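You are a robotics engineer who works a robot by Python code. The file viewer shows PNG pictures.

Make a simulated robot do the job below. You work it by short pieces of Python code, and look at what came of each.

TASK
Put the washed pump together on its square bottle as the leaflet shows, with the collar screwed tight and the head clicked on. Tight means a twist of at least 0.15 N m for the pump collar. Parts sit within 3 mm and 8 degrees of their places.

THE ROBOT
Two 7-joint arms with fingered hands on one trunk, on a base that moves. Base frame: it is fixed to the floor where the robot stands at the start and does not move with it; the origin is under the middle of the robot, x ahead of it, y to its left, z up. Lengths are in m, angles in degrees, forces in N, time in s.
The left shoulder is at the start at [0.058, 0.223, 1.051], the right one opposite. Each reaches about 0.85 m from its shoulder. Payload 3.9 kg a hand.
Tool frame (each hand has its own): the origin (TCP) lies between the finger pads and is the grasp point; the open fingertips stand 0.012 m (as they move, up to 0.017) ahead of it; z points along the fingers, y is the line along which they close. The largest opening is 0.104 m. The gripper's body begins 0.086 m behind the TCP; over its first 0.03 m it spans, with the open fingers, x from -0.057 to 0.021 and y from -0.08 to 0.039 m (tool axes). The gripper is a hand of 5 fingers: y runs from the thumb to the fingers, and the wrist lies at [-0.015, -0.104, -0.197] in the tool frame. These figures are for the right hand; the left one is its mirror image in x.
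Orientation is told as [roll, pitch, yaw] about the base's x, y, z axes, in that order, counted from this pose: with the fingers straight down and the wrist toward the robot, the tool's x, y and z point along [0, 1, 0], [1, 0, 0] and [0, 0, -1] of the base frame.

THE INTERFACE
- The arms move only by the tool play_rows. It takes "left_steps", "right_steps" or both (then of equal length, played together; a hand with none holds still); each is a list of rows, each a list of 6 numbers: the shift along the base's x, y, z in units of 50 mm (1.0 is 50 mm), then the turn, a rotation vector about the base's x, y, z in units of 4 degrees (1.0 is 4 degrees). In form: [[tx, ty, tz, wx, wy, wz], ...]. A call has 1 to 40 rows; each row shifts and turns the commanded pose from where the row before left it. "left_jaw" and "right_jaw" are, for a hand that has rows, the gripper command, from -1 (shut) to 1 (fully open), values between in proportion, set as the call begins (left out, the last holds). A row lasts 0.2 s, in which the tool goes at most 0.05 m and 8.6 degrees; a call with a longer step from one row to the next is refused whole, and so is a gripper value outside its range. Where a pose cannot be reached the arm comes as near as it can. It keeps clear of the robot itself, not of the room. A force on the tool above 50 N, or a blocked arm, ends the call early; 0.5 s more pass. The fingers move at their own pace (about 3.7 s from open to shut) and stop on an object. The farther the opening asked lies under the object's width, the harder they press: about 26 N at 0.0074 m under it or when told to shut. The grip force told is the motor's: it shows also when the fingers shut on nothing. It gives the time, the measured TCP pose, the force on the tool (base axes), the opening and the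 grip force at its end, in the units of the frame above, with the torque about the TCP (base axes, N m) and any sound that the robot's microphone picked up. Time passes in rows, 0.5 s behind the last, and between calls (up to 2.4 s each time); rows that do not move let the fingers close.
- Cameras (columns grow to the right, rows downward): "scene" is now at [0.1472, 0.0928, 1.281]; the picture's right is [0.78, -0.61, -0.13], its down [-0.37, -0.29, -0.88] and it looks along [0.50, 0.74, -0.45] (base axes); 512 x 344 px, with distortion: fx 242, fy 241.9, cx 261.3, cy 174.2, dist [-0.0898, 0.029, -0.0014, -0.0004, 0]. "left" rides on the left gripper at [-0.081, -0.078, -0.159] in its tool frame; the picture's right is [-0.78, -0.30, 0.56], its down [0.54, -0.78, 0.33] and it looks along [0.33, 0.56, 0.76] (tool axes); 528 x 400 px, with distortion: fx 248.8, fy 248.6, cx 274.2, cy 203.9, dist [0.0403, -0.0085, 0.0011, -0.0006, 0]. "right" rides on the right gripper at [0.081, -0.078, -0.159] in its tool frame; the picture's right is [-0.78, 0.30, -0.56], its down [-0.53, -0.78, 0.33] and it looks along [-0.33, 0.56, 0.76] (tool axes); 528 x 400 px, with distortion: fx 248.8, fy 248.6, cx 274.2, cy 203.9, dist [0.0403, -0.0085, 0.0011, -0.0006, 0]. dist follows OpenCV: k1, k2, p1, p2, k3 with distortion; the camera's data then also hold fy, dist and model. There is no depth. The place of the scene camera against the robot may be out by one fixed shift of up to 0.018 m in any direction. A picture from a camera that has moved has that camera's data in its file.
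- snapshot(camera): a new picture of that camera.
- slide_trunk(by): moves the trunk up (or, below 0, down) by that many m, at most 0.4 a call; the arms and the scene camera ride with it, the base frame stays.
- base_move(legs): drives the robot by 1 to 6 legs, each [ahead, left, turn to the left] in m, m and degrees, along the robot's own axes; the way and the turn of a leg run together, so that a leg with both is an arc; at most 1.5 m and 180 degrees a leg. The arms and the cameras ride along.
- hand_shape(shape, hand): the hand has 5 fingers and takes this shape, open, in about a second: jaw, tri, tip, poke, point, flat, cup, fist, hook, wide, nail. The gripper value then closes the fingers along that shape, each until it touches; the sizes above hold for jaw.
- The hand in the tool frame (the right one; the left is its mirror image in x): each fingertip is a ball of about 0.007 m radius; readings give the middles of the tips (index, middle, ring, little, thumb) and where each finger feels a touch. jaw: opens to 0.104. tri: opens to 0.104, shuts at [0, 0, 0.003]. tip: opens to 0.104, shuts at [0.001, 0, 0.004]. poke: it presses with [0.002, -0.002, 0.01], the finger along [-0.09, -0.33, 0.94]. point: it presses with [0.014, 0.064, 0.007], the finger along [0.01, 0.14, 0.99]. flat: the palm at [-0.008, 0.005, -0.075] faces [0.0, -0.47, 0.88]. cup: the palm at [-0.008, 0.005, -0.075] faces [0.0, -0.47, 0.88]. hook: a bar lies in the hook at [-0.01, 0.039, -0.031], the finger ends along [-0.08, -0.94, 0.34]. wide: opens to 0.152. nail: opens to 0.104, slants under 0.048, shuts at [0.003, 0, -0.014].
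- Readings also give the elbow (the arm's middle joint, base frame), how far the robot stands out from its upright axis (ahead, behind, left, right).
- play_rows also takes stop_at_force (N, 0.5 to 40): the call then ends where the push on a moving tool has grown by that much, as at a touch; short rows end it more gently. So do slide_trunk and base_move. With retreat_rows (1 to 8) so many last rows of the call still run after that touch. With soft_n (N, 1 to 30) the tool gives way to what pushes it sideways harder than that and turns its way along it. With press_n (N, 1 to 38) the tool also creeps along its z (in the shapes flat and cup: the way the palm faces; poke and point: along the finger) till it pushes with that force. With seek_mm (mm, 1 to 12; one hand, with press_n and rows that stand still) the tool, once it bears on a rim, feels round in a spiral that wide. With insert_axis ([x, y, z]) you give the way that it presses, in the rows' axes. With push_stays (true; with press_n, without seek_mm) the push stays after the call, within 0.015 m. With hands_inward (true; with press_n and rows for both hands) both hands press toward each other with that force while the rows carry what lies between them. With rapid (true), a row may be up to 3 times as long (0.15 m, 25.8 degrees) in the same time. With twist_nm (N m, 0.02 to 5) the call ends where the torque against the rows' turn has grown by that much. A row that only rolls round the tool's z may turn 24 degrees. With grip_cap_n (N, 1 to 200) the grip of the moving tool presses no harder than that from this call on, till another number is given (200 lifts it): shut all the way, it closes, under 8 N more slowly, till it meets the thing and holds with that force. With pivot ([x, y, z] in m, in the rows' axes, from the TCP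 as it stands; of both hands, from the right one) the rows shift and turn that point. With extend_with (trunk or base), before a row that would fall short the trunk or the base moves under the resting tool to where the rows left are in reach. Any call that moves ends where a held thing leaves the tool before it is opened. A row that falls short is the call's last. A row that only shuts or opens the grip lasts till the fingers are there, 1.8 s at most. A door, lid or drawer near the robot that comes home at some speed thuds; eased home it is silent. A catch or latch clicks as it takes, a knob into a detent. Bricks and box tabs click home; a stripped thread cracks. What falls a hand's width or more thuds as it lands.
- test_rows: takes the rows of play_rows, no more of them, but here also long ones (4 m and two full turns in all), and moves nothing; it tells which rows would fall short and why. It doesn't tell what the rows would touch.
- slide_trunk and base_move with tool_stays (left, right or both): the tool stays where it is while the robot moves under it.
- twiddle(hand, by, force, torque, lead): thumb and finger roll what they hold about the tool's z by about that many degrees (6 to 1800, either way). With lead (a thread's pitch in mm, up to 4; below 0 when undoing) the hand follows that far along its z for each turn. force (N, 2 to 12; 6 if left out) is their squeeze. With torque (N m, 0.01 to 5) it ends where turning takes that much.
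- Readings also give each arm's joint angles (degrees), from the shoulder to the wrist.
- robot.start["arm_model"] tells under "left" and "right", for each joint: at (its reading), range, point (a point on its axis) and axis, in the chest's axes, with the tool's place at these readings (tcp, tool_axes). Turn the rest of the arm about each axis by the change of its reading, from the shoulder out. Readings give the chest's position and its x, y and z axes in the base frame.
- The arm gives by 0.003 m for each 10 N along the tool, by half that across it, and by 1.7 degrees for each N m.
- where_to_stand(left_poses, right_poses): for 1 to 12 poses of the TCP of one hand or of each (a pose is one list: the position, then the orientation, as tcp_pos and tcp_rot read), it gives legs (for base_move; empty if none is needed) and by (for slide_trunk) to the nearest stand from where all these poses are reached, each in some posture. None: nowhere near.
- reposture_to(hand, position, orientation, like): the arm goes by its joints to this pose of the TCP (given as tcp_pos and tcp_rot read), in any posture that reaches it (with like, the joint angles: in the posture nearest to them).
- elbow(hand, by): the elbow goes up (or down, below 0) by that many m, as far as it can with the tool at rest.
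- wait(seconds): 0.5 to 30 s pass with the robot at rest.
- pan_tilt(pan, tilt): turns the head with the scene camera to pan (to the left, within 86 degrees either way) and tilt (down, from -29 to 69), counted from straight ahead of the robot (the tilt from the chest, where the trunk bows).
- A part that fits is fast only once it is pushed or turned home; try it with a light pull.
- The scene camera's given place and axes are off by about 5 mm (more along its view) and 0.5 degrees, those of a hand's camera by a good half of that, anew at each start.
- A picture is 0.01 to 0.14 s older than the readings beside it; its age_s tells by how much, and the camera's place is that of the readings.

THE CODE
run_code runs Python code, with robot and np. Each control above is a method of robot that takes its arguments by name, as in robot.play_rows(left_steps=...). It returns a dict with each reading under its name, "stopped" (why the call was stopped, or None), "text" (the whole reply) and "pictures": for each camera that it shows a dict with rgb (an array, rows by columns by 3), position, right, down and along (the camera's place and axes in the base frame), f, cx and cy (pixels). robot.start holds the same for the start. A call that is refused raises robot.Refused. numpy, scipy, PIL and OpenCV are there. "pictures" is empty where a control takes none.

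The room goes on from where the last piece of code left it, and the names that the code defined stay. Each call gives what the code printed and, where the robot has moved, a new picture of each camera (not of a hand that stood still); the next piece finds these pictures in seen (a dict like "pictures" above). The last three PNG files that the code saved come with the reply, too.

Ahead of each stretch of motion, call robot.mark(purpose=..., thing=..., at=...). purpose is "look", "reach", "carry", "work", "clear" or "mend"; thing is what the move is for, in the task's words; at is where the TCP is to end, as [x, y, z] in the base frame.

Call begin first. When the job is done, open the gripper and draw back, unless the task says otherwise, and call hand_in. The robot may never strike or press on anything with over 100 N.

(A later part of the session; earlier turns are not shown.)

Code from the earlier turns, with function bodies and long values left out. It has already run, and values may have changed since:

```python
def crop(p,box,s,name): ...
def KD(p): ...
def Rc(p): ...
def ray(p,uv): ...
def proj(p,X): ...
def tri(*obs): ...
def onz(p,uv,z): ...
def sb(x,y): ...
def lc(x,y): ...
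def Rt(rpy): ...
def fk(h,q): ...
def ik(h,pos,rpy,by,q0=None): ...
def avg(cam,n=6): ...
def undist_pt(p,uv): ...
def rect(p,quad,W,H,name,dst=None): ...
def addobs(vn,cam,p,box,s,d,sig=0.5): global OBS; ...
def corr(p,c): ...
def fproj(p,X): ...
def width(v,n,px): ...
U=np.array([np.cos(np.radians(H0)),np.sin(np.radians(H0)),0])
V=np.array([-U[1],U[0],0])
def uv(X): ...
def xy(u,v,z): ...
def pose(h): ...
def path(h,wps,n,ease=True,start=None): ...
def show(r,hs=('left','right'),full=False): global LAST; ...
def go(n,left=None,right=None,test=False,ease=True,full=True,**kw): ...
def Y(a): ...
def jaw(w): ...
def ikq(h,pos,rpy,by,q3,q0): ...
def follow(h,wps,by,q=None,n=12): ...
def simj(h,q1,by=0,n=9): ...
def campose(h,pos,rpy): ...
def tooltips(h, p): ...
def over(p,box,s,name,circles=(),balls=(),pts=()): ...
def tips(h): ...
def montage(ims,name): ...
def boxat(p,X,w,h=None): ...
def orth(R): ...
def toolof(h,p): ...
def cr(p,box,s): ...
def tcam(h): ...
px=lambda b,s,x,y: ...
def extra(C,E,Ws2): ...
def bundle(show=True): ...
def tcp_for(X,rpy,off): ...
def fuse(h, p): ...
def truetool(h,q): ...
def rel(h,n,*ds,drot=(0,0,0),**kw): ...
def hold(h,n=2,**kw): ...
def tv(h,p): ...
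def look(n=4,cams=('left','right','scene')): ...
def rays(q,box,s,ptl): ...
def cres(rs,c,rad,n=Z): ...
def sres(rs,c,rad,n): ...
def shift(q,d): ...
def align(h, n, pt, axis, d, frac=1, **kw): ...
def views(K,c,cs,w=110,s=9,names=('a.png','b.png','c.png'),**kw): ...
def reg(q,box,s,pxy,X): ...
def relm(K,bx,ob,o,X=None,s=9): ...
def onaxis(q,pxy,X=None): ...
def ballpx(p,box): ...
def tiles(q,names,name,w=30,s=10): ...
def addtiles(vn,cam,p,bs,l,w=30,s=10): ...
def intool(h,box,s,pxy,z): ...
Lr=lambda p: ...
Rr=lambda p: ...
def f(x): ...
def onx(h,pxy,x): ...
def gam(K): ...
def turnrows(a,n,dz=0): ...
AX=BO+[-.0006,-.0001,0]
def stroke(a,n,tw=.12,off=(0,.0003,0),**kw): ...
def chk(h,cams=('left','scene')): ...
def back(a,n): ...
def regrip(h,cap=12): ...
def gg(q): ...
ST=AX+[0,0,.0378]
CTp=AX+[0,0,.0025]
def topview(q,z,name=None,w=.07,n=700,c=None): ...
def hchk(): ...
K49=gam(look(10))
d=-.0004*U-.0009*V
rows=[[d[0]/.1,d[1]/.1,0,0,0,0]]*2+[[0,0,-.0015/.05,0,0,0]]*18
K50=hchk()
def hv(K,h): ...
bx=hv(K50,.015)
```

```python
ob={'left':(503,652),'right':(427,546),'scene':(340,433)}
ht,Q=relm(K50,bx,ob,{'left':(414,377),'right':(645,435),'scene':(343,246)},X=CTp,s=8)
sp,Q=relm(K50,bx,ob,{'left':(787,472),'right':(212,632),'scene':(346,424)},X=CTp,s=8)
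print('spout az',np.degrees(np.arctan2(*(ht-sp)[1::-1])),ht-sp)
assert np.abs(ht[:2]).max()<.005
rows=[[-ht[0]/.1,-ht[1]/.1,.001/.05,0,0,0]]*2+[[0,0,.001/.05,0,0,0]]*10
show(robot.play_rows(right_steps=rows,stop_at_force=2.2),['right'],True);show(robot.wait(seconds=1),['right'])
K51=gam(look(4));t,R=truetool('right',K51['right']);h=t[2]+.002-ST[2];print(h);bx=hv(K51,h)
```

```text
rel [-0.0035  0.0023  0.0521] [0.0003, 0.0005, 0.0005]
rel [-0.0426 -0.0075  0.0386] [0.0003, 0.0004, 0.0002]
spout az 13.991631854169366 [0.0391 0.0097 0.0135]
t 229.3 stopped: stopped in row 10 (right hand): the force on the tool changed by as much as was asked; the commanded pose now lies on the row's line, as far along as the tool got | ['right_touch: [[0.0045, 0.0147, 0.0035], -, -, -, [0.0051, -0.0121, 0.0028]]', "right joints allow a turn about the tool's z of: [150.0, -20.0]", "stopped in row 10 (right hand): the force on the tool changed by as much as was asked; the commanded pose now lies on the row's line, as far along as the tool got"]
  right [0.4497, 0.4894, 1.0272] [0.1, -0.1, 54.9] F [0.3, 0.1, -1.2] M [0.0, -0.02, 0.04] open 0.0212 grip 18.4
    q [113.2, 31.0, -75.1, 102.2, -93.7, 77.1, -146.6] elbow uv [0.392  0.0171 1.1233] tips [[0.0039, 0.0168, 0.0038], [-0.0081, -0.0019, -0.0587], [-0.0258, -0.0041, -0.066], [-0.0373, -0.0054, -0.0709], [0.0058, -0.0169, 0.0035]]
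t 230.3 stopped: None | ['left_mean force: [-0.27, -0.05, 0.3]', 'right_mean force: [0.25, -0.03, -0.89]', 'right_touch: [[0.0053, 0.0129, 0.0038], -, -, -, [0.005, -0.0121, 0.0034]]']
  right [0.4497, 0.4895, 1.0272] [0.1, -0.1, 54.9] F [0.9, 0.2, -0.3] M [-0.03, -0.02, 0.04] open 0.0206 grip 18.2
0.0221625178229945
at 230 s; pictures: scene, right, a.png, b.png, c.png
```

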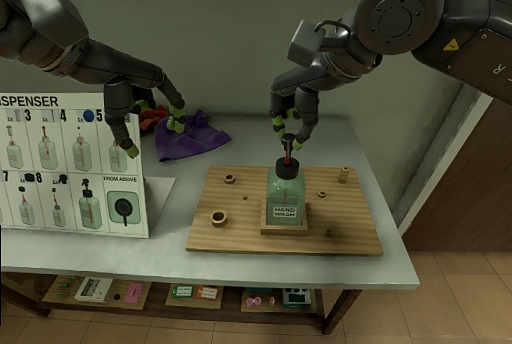

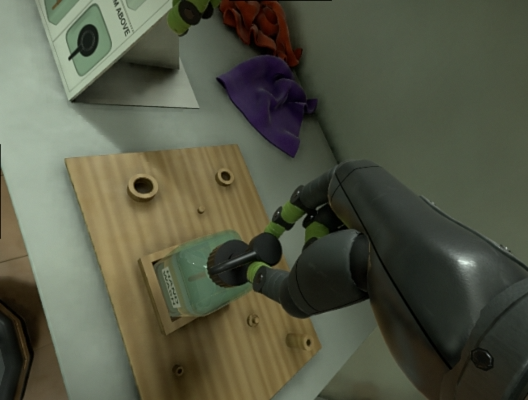

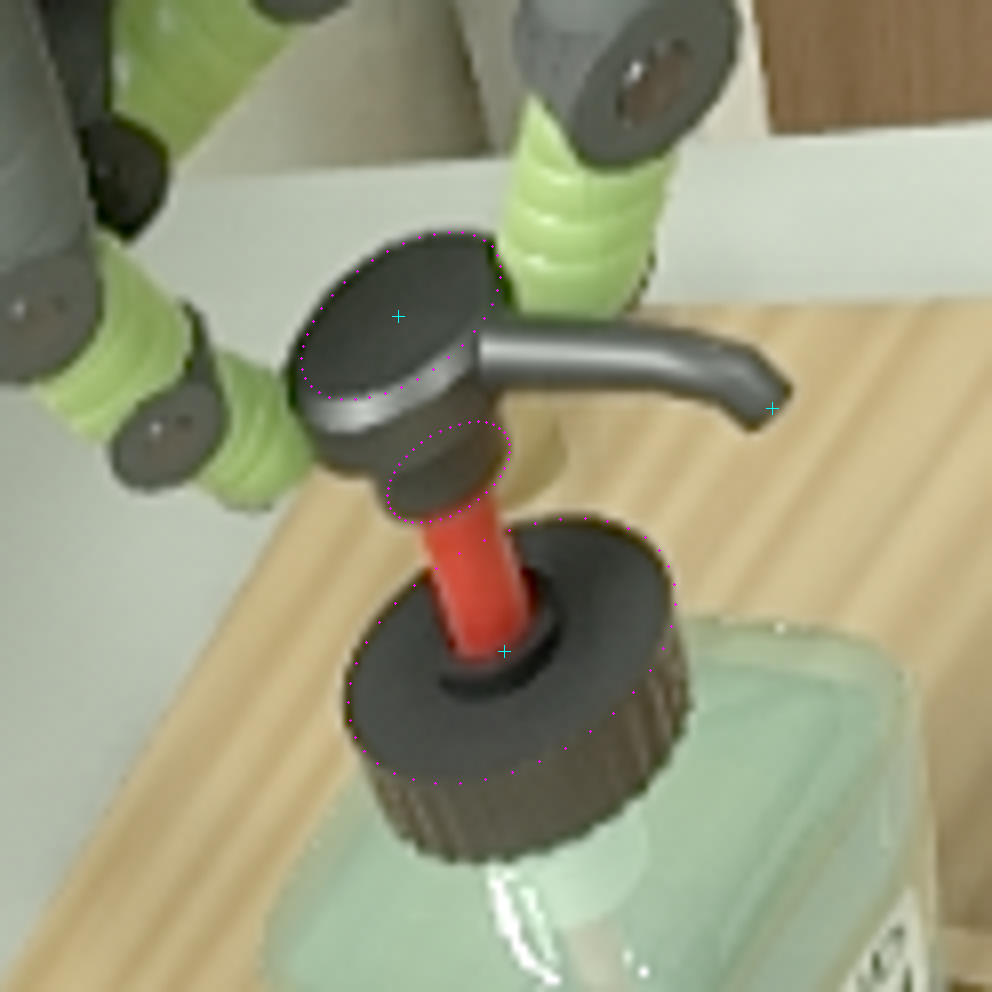

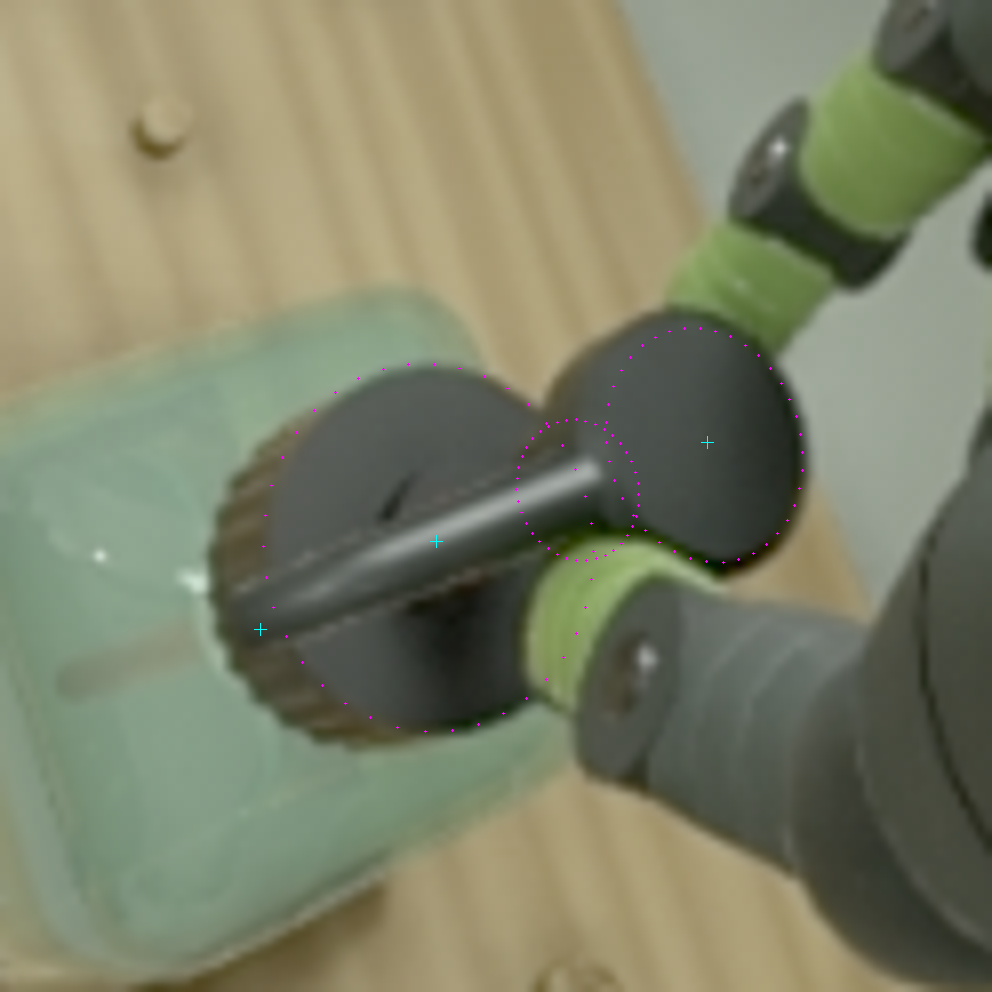

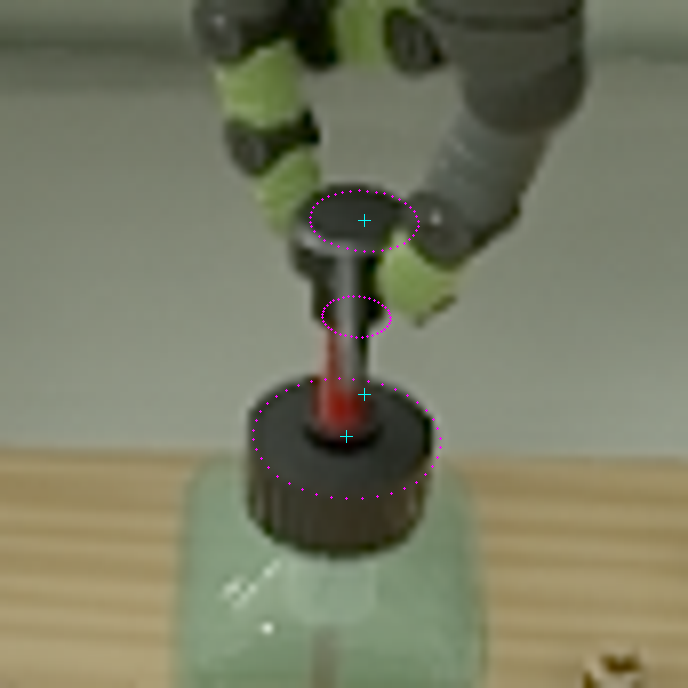

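```python
show(robot.play_rows(right_steps=[[0,0,-.0015/.05,0,0,0]]*6,stop_at_force=2.2),['right']);show(robot.wait(seconds=.5),['right'])
END=xy(.52,.22,1.075)
robot.mark(purpose="clear",thing="pump head",at=END.tolist())
hold('right',4,right_jaw=jaw(.05))
K52=gam(look(4));bx=hv(K52,.014);print(bx)
```

```text
t 232.0 stopped: None | ['right_touch: [[0.0062, 0.0127, 0.004], -, -, -, [0.0037, -0.0123, 0.0026]]', "right joints allow a turn about the tool's z of: [150.0, -20.0]"]
  right [0.4504, 0.4881, 1.019] [0.1, -0.1, 54.9] F [0.9, 0.4, 1.8] M [-0.01, -0.05, -0.01] open 0.021 grip 18.1
t 232.6 stopped: None | ['left_mean force: [0.35, 0.01, -0.13]', 'right_mean force: [-0.18, 0.03, 1.27]', 'right_touch: [[0.0007, 0.0122, 0.0032], -, -, -, [0.005, -0.0133, 0.0023]]']
  right [0.45, 0.4884, 1.0187] [0.1, 0.0, 55.1] F [-0.5, 0.4, 0.6] M [-0.02, -0.02, -0.05] open 0.0208 grip 18.5
t 234.6 stopped: None | ['left_mean force: [0.04, 0.0, 0.07]', 'right_mean force: [0.18, -0.08, 0.42]', "right joints allow a turn about the tool's z of: [150.0, -20.0]"]
  right [0.4502, 0.4886, 1.0185] [0.1, -0.1, 54.9] F [0.1, -0.5, 0.9] M [0.0, -0.01, 0.0] open 0.0503 grip 0.1
    q [112.3, 31.5, -75.5, 102.9, -94.5, 76.4, -146.5] elbow uv [0.3923 0.0148 1.1203] tips [[-0.0004, 0.0324, 0.0042], [-0.0091, -0.0036, -0.0477], [-0.0252, -0.0069, -0.0556], [-0.036, -0.0077, -0.0622], [0.0003, -0.0326, 0.003]]
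{'left': (324, 8, 448, 132), 'right': (185, 192, 309, 316), 'scene': (245, 110, 331, 196)}
at 235 s; pictures: scene, right, a.png, b.png, c.png
```

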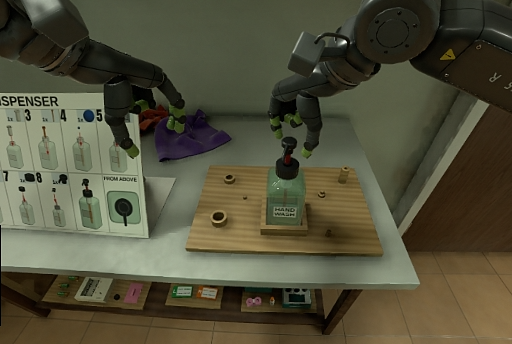

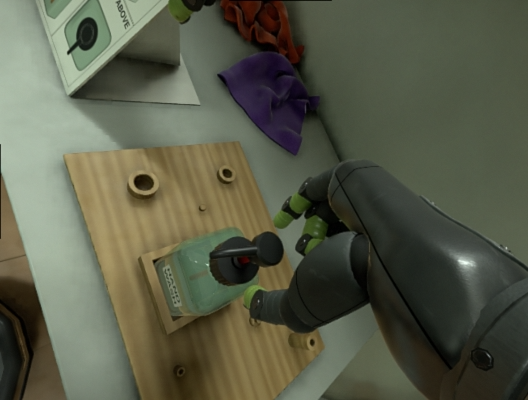

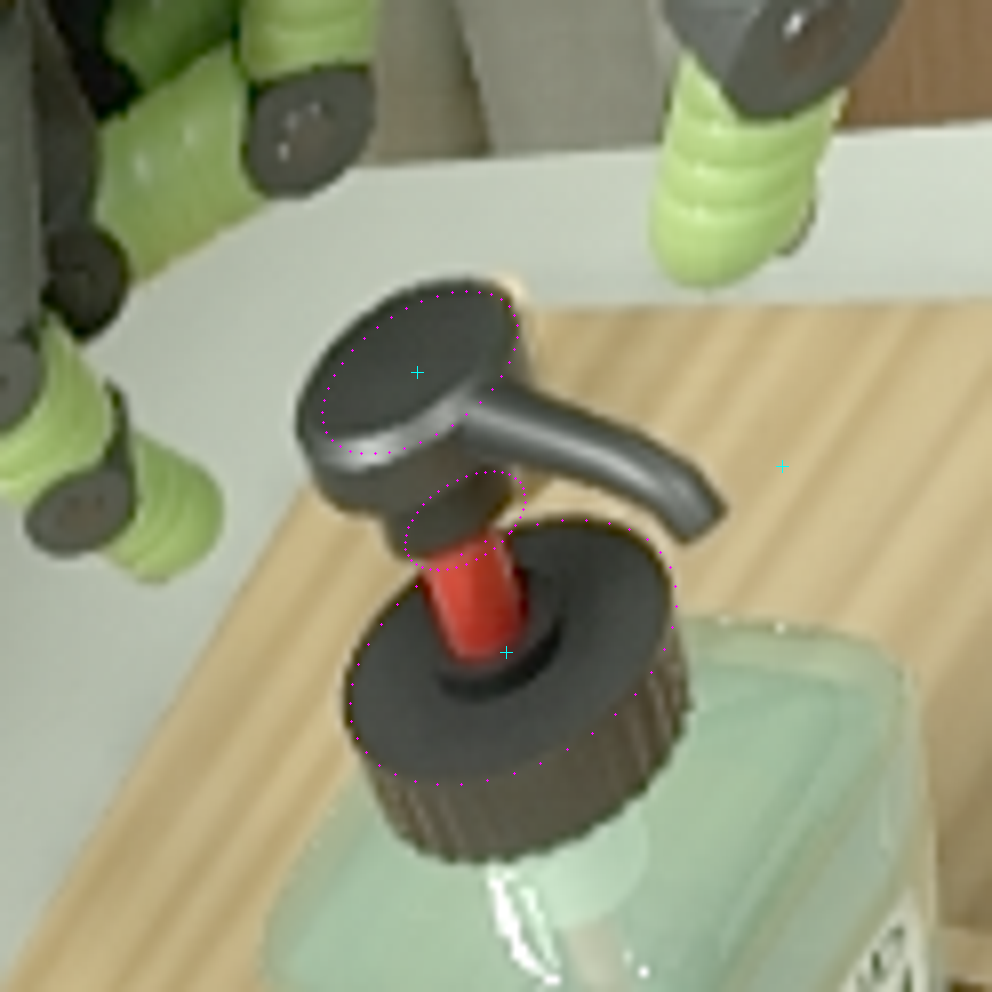

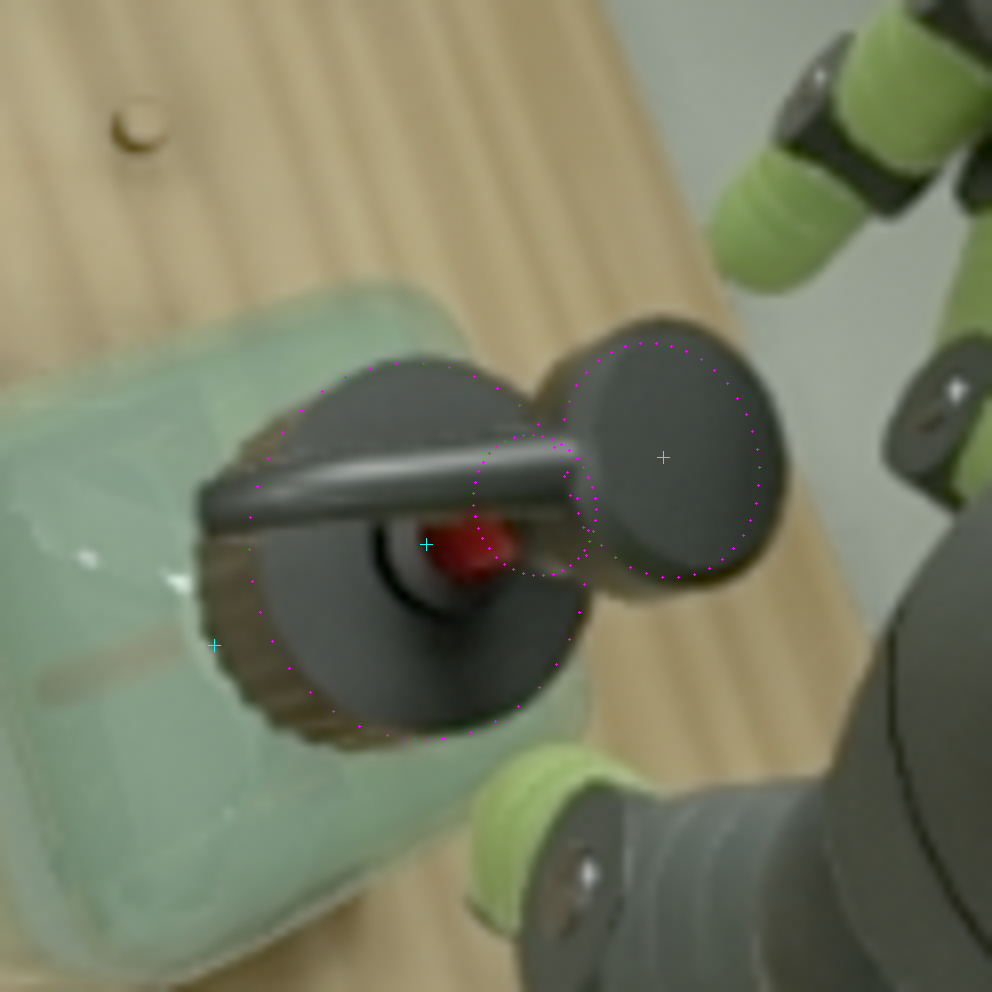

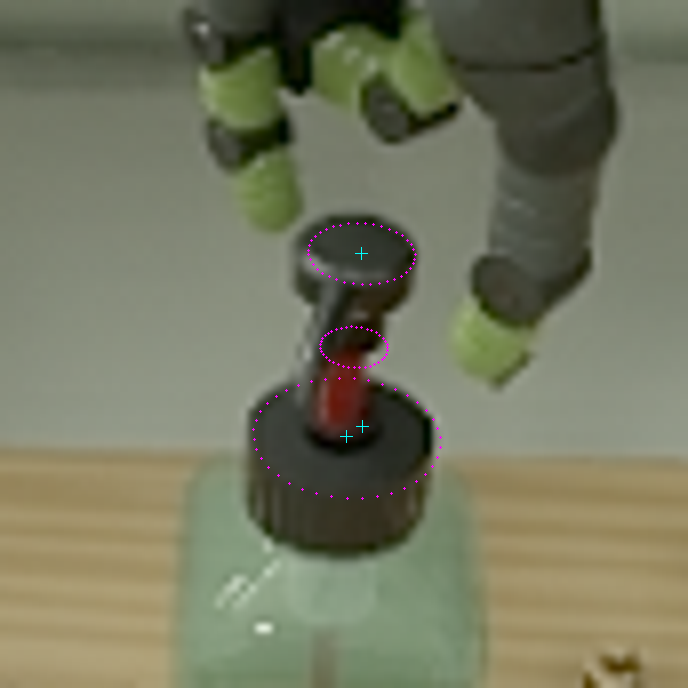

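```python
ob={'left':(503,651),'right':(432,541),'scene':(340,433)}
ht,Q=relm(K52,bx,ob,{'left':(409,361),'right':(682,452),'scene':(356,246)},X=CTp,s=8)
sp,Q=relm(K52,bx,ob,{'left':(706,526),'right':(226,507),'scene':(303,420)},X=CTp,s=8)
az=np.degrees(np.arctan2(*(ht-sp)[1::-1]));print('spout az',az,ht-sp)
t,R=truetool('right',Q['right']);hin=(CTp+ht-t)@R;print('head top in tool',hin)
K53=gam(look(4,('left','right')))
montage([over(K53['left'],bx['left'],6,None),over(K53['right'],bx['right'],6,None)],'a.png')
```

```text
rel [ 0.0007 -0.0003  0.0501] [0.0002, 0.0001, 0.0003]
rel [-0.0397  0.0012  0.0373] [0.0013, 0.0013, 0.0017]
spout az -2.0074797477772095 [ 0.0404 -0.0014  0.0128]
head top in tool [ 0.004   0.0007 -0.0028]
at 235 s; pictures: a.png
```

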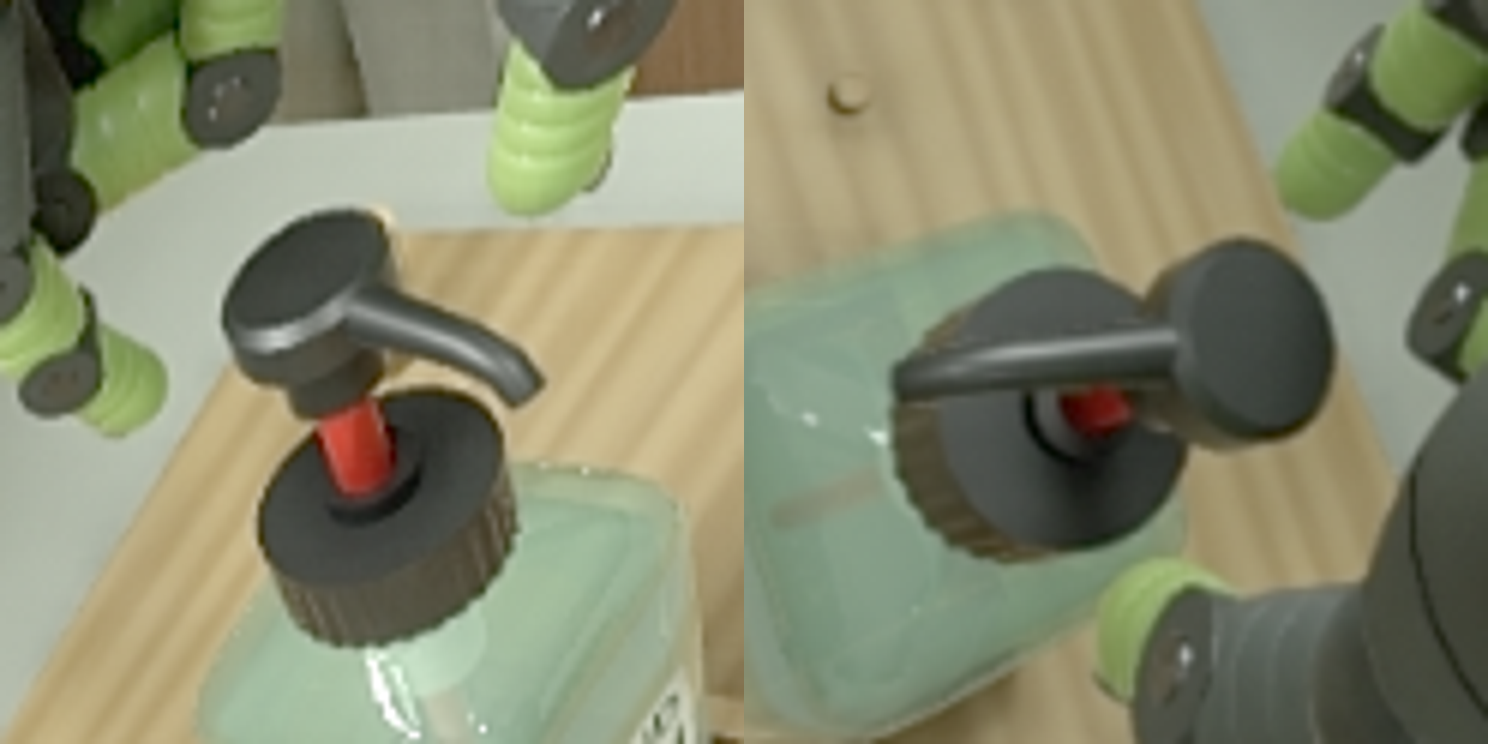

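```python
robot.mark(purpose="mend",thing="pump head",at=(CTp+ht-[0,0,.002]).tolist())
rel('right',4,R@(hin-[.0004,-.0002,-.002]),drot=(0,0,-4),right_jaw=jaw(.034),full=False)
hold('right',4,right_jaw=-1,grip_cap_n=2.5)
K54=gam(look(4));bx=hv(K54,.0148);print(bx)
```

```text
t 235.9 stopped: None | ["right joints allow a turn about the tool's z of: [150.0, -20.0]"]
  right [0.4463, 0.4906, 1.0181] [0.2, 0.1, 50.9] F [0.3, 0.6, 0.1] M [-0.03, -0.03, 0.0] open 0.0334 grip 0.2
t 237.4 stopped: None | ['left_mean force: [0.14, 0.1, 0.04]', 'right_mean force: [-0.06, 0.03, -0.01]', 'right_touch: [[0.0007, 0.0138, 0.004], -, -, -, [0.0, -0.0117, 0.0039]]', "right joints allow a turn about the tool's z of: [150.0, -20.0]"]
  right [0.4463, 0.4908, 1.018] [0.2, 0.1, 50.9] F [0.8, 0.8, 0.0] M [0.04, -0.04, -0.03] open 0.0235 grip 2.0
    q [113.3, 30.6, -76.3, 103.7, -96.2, 77.8, -140.8] elbow uv [0.3939 0.0182 1.1247] tips [[0.0003, 0.0189, 0.0044], [-0.009, -0.0036, -0.0521], [-0.0253, -0.0065, -0.0589], [-0.0361, -0.0072, -0.0649], [-0.0006, -0.0174, 0.0024]]
{'left': (324, 8, 448, 132), 'right': (190, 195, 314, 319), 'scene': (245, 110, 331, 196)}
at 237 s; pictures: scene, right, a.png, b.png, c.png
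```

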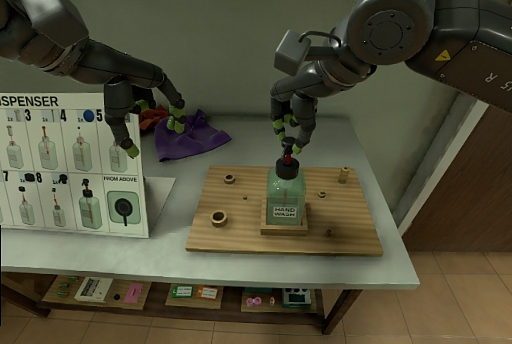

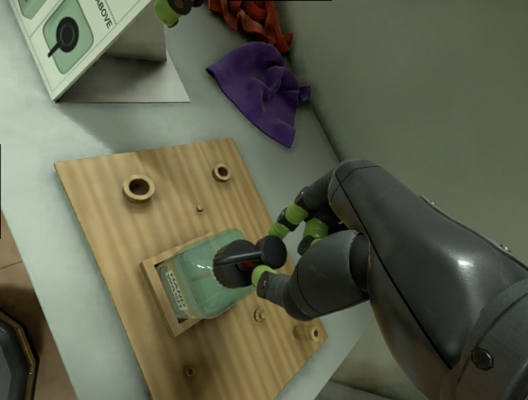

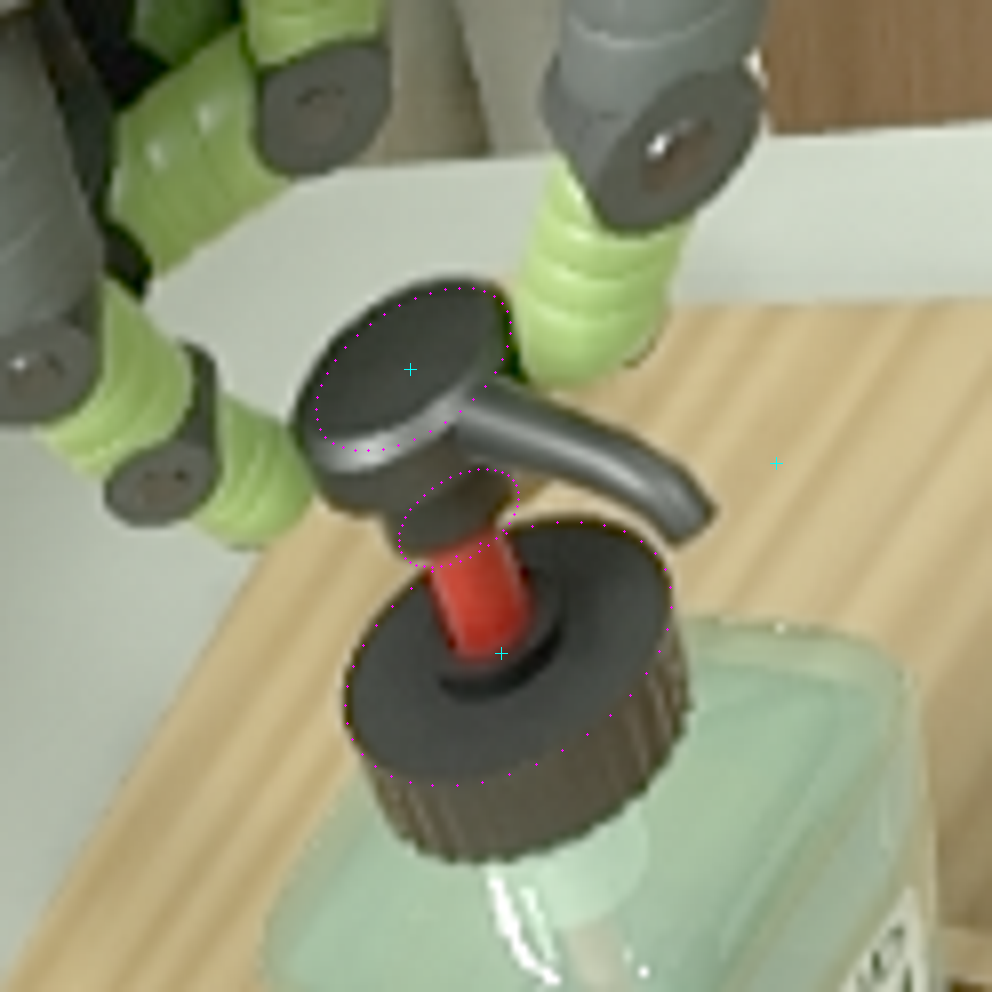

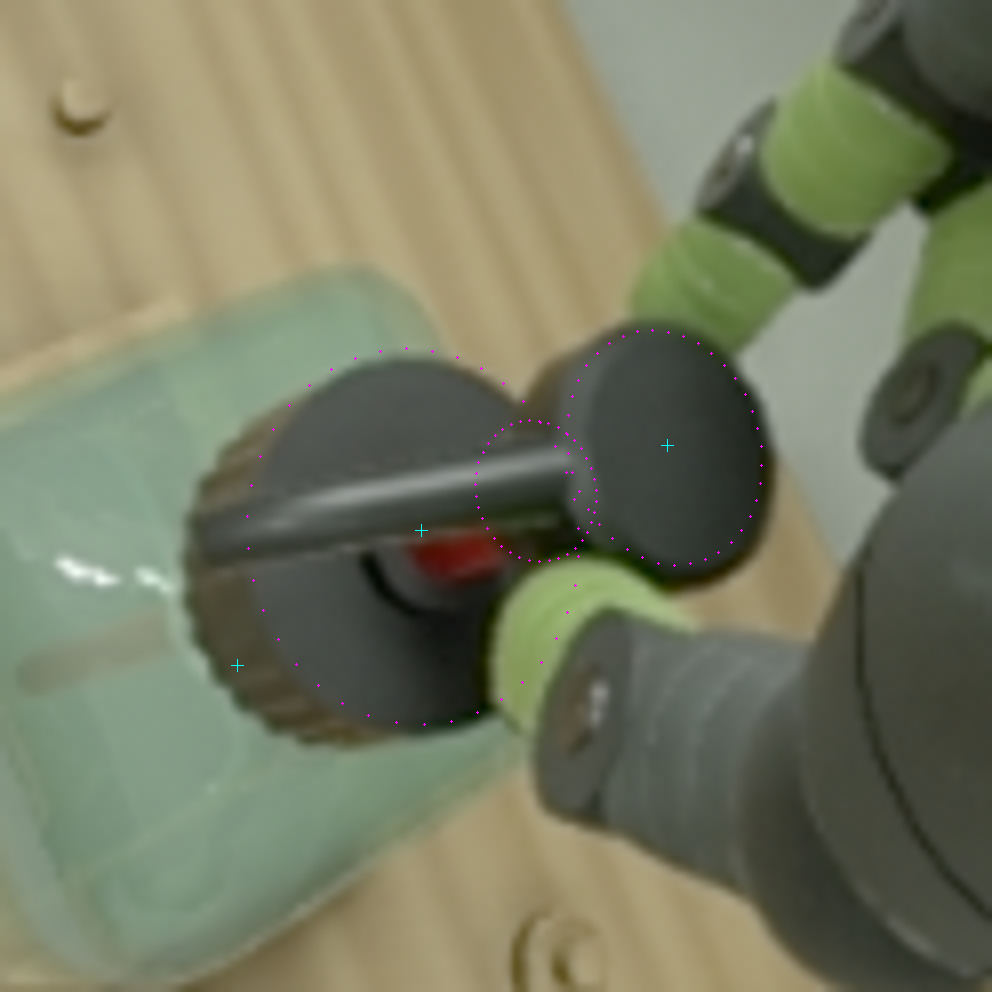

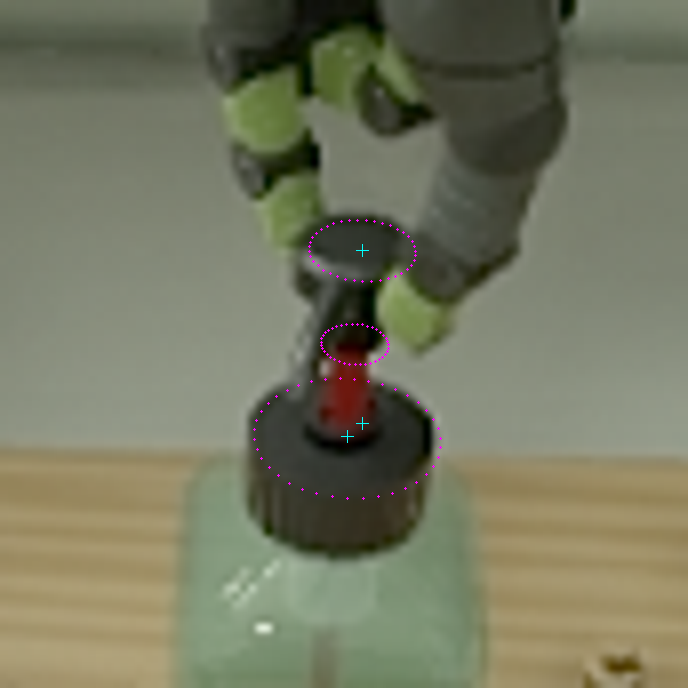

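```python
def spaz(K,bx,top,tip):
    z=ST[2]+.0148;a=onz(K['right'],px(bx['right'],8,*top),z);b=onz(K['right'],px(bx['right'],8,*tip),z-.008);return np.degrees(np.arctan2(*(a-b)[1::-1]))
az=spaz(K54,bx,(675,452),(215,536));print(az)
a=12.5-az;assert 12<a<20
robot.mark(purpose="mend",thing="pump head",at=pose('right')[0].tolist())
rel('right',6,[-.0005,0,0],drot=(0,0,a));show(robot.wait(seconds=.5),[])
K55=gam(look(4));bx=hv(K55,.0148);print(bx)
```

```text
-3.498880238243476
t 239.0 stopped: None | ['right_touch: [[-0.0001, 0.0138, 0.0041], -, -, -, [0.0, -0.0122, 0.0026]]', "right joints allow a turn about the tool's z of: [160.0, 0.0]"]
  right [0.4468, 0.4921, 1.0205] [0.3, 0.0, 66.7] F [-0.5, -0.3, 0.1] M [0.01, 0.02, 0.01] open 0.0233 grip 2.5
    q [110.0, 31.1, -72.9, 99.8, -88.6, 75.0, -161.0] elbow uv [0.395  0.0161 1.1119] tips [[0.0003, 0.0189, 0.0044], [-0.009, -0.0036, -0.0521], [-0.0257, -0.007, -0.06], [-0.0361, -0.0072, -0.0649], [-0.0006, -0.0174, 0.0024]]
t 239.6 stopped: None | ['left_mean force: [0.3, -0.2, -0.2]', 'right_mean force: [-0.03, 0.41, 0.01]', 'right_touch: [[-0.0002, 0.0138, 0.004], -, -, -, [0.0002, -0.0123, 0.0032]]']
{'left': (324, 8, 448, 132), 'right': (190, 194, 314, 318), 'scene': (245, 110, 331, 196)}
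at 240 s; pictures: scene, right, a.png, b.png, c.png
```

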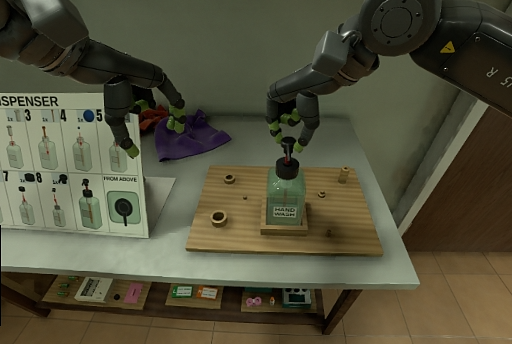

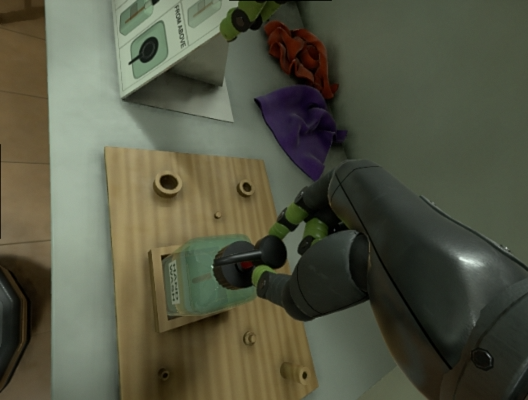

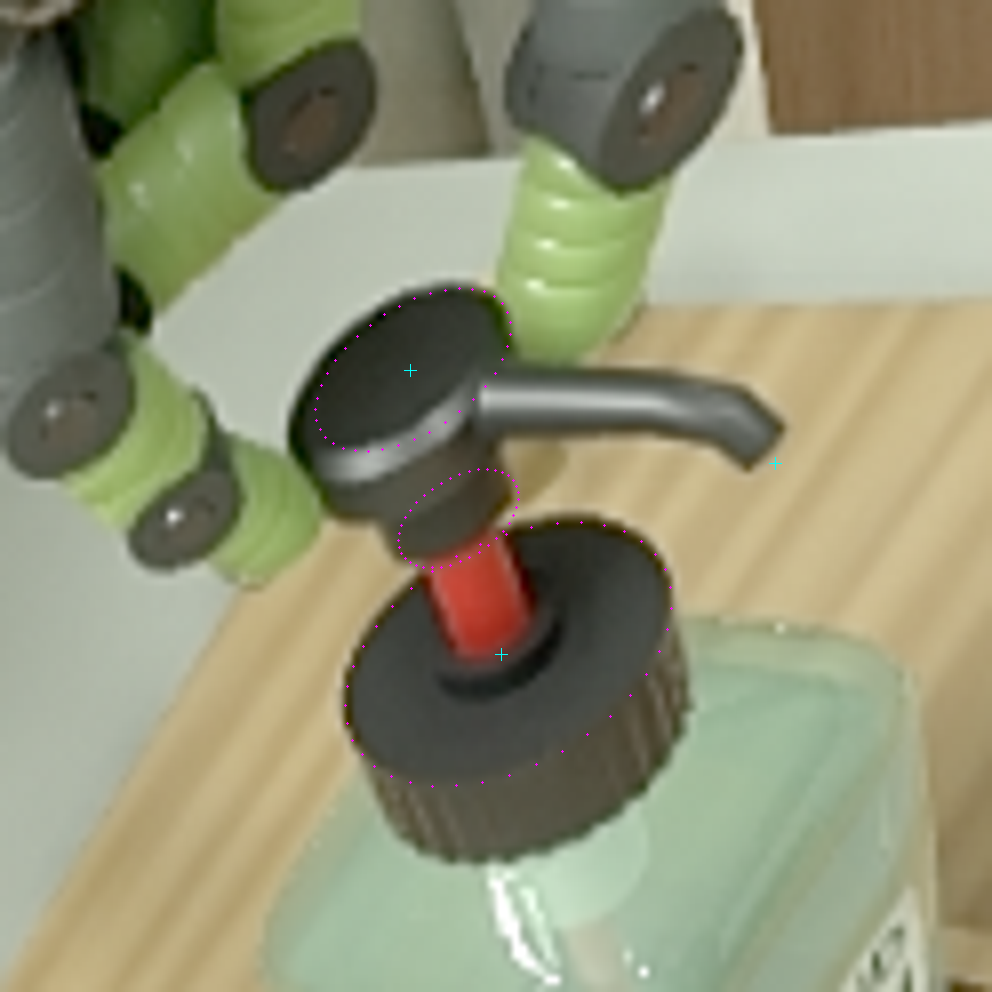

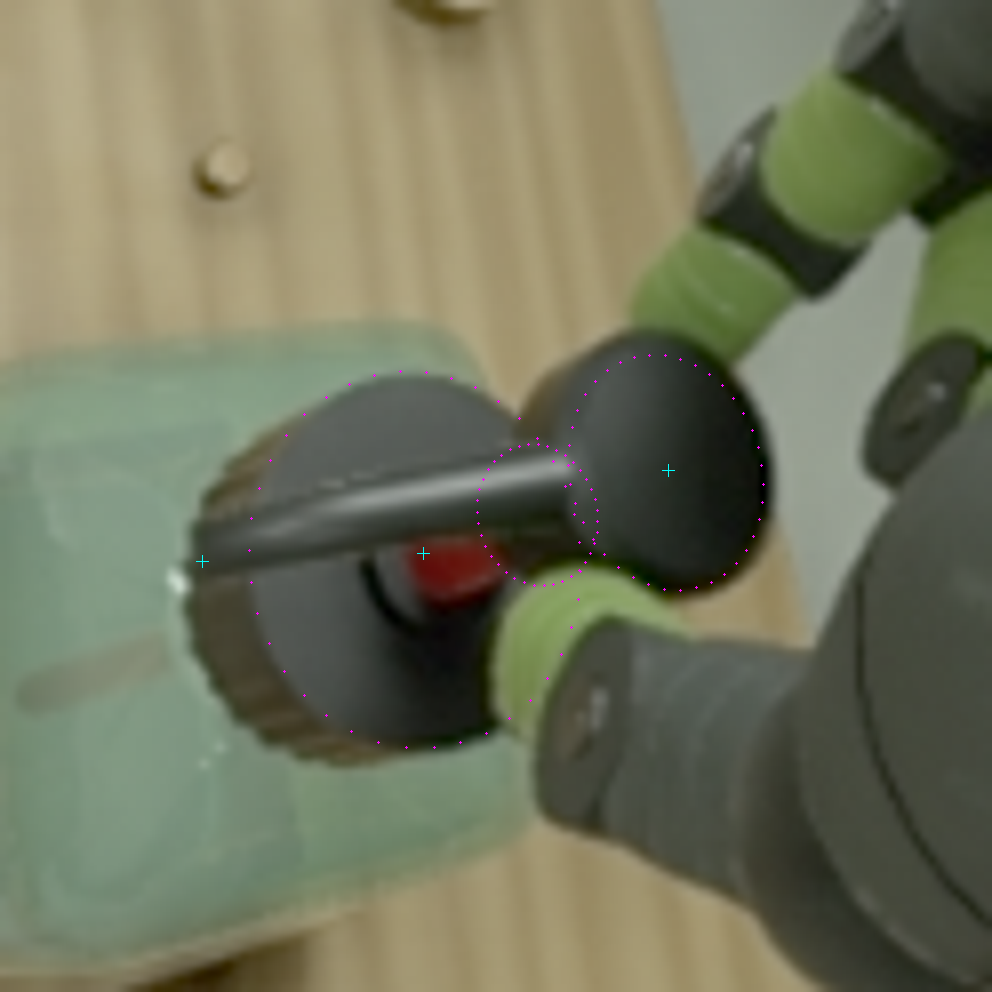

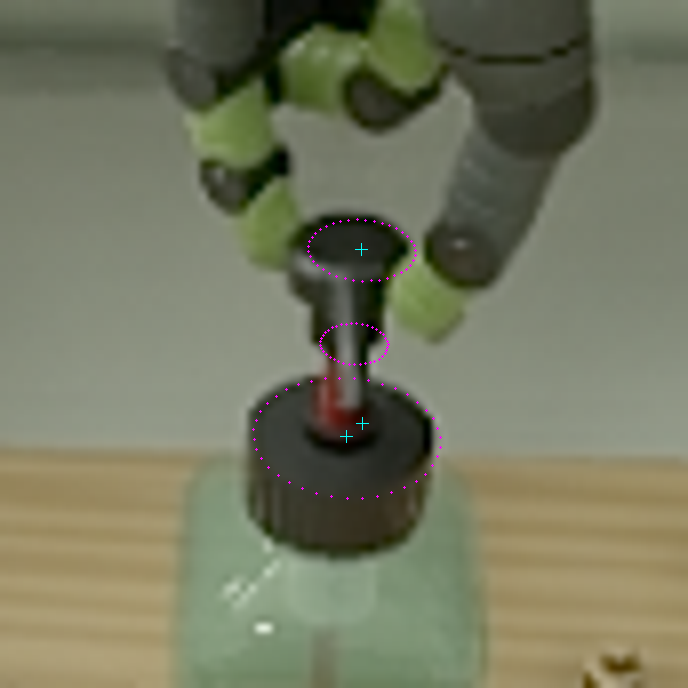

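```python
print(spaz(K55,bx,(675,461),(215,546)))
robot.mark(purpose="clear",thing="pump head",at=END.tolist())
hold('right',4,right_jaw=jaw(.045))
K56=gam(look(4));bx=hv(K56,.0148);print(bx)
```

```text
12.33257727239341
t 241.5 stopped: None | ['left_mean force: [0.11, 0.24, -0.11]', 'right_mean force: [0.19, 0.02, -0.06]', "right joints allow a turn about the tool's z of: [160.0, 0.0]"]
  right [0.4467, 0.4919, 1.0202] [0.3, 0.0, 66.6] F [0.6, 0.4, -1.2] M [0.0, 0.0, 0.03] open 0.0437 grip 0.1
    q [109.9, 31.2, -72.9, 99.8, -88.7, 75.0, -160.9] elbow uv [0.395  0.0161 1.1119] tips [[0.0004, 0.0305, 0.004], [-0.0089, -0.0037, -0.0474], [-0.0249, -0.0065, -0.0567], [-0.0358, -0.008, -0.063], [-0.0001, -0.0299, 0.0039]]
{'left': (324, 8, 448, 132), 'right': (189, 194, 313, 318), 'scene': (245, 110, 331, 196)}
at 242 s; pictures: scene, right, a.png, b.png, c.png
```

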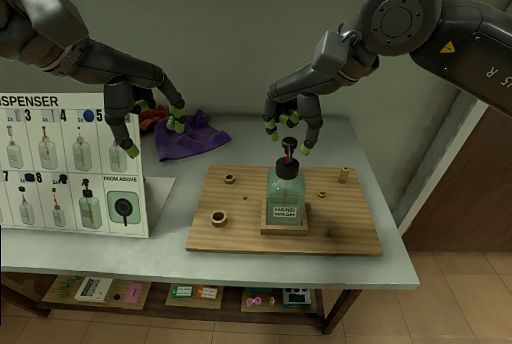

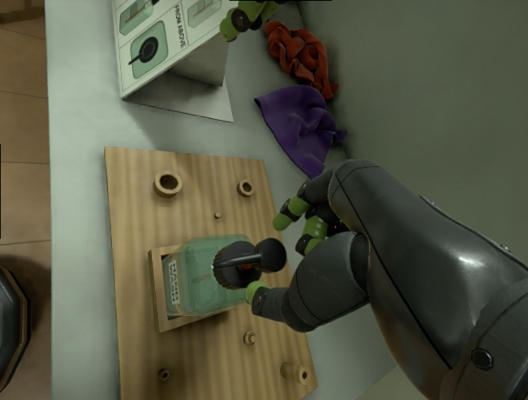

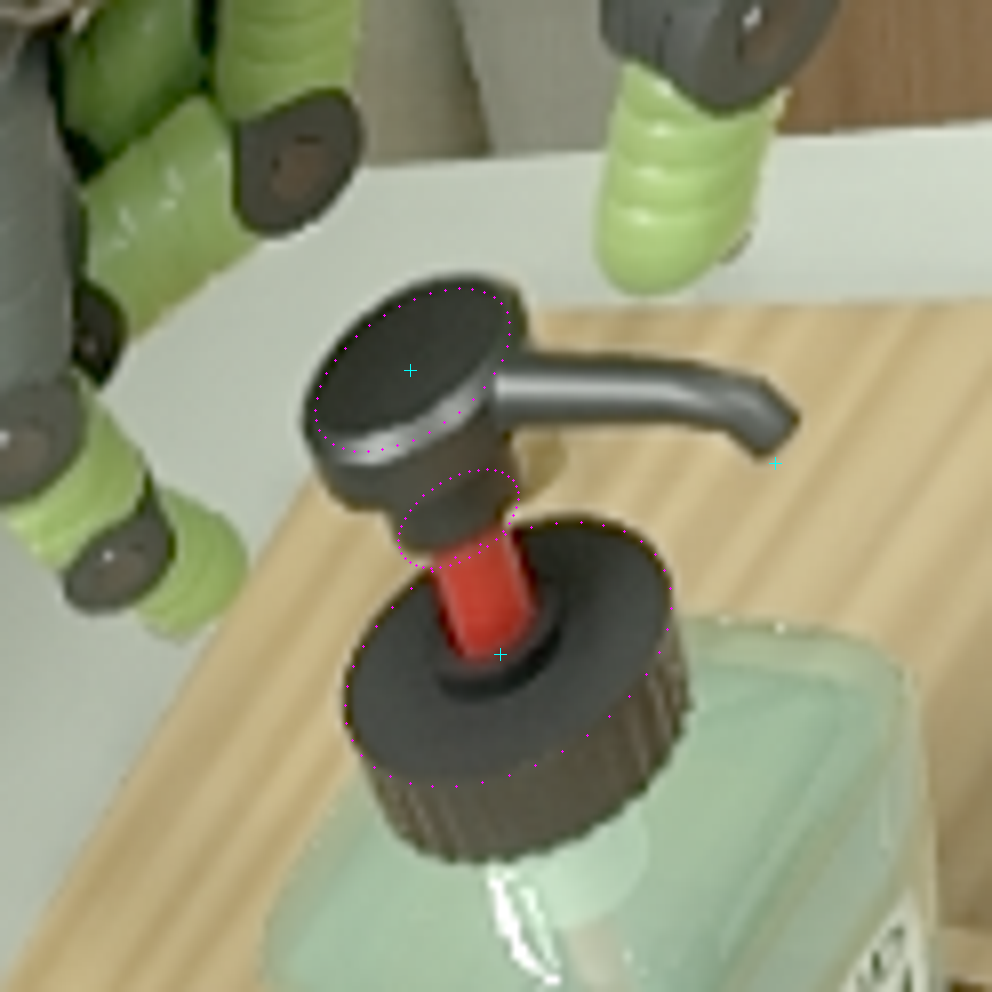

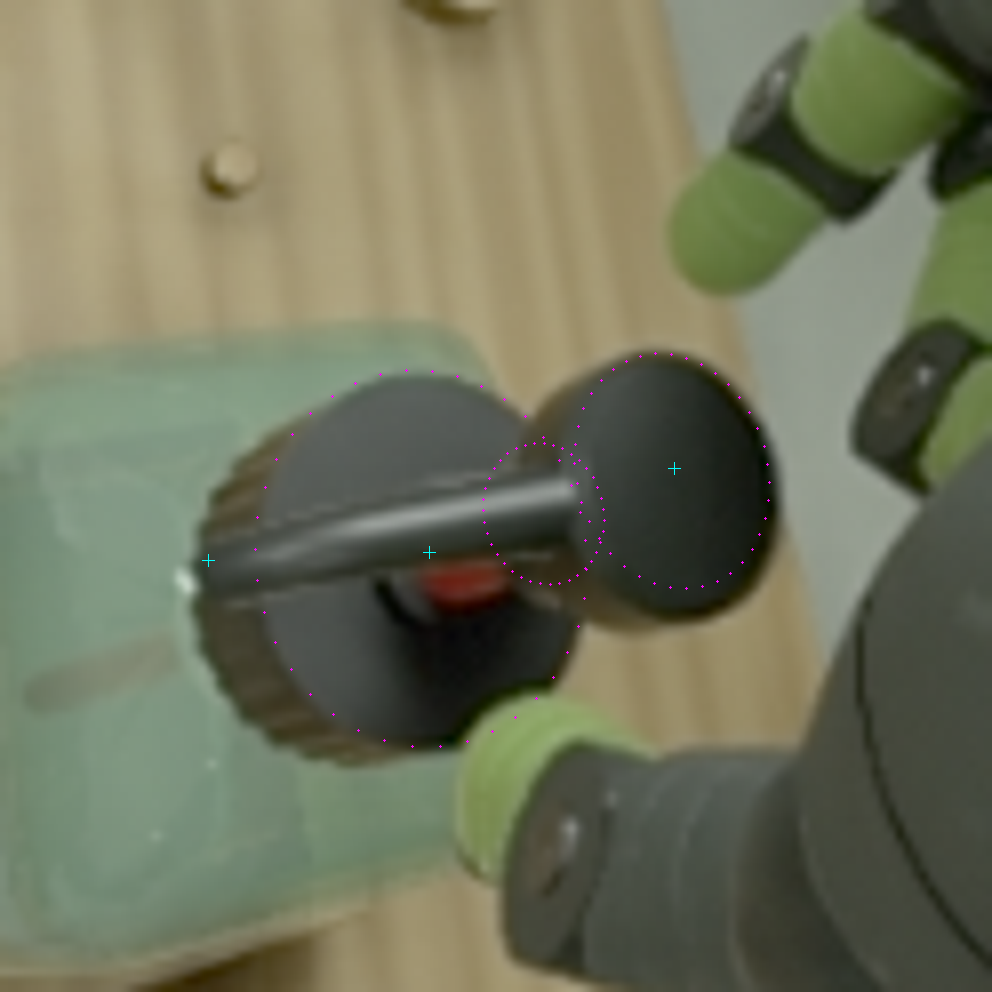

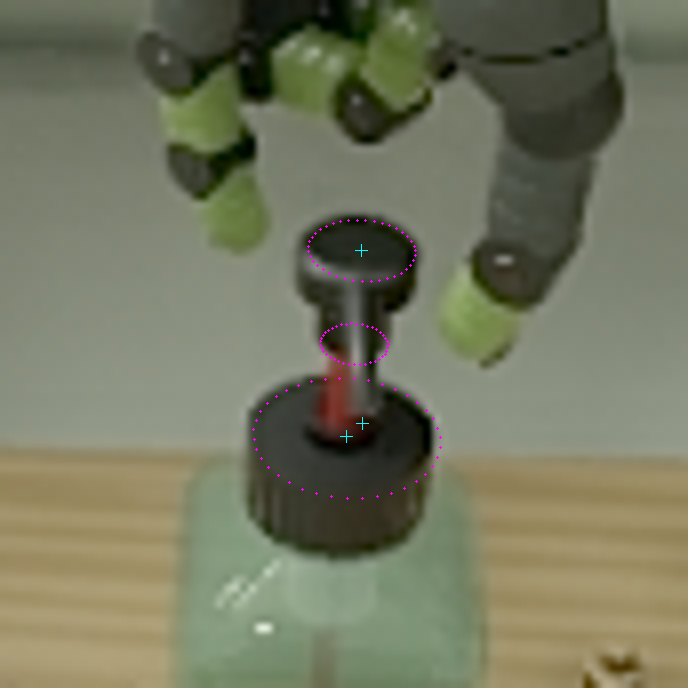

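```python
print(spaz(K56,bx,(680,484),(220,572)))
p,e=pose('right');END=xy(.52,.19,1.08)
robot.mark(purpose="clear",thing="pump head",at=END.tolist())
w=[(p+[0,0,.022],e),(p+[0,-.004,.048],e-[0,0,5]),(xy(.54,.29,1.08),Y(32)),(END,Y(18))]
go(16,right=w,test=True)
go(16,right=w,right_jaw=1);show(robot.wait(seconds=2),[])
K57=gam(look(5));bx=hv(K57,.0148);print(bx)
```

```text
12.31413741856842
every row is in reach
right fingertips at the last pose, as now bent (base frame): [[0.485, 0.323, 1.075], [0.461, 0.298, 1.125], [0.467, 0.282, 1.135], [0.472, 0.273, 1.141], [0.435, 0.291, 1.075]]
t 245.8 stopped: None | ["right joints allow a turn about the tool's z of: [150.0, -30.0]"]
  right [0.4611, 0.3069, 1.0786] [-0.1, -0.3, 32.2] F [1.1, -0.5, 0.8] M [0.0, 0.0, 0.01] open 0.0969 grip 0.1
    q [120.1, 55.2, -70.8, 111.7, -89.5, 90.1, -139.7] elbow uv [ 0.2963 -0.0911  1.1311] tips [[-0.0008, 0.0574, 0.0032], [-0.0089, -0.0037, -0.0474], [-0.0249, -0.0065, -0.0567], [-0.0358, -0.008, -0.063], [0.0003, -0.0594, 0.0029]]
t 247.9 stopped: None | ['left_mean force: [0.0, 0.04, -0.03]', 'right_mean force: [0.03, 0.2, -0.14]']
{'left': (323, 9, 447, 133), 'right': (47, 45, 171, 169), 'scene': (245, 110, 331, 196)}
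at 249 s; pictures: scene, right, a.png, b.png, c.png
```

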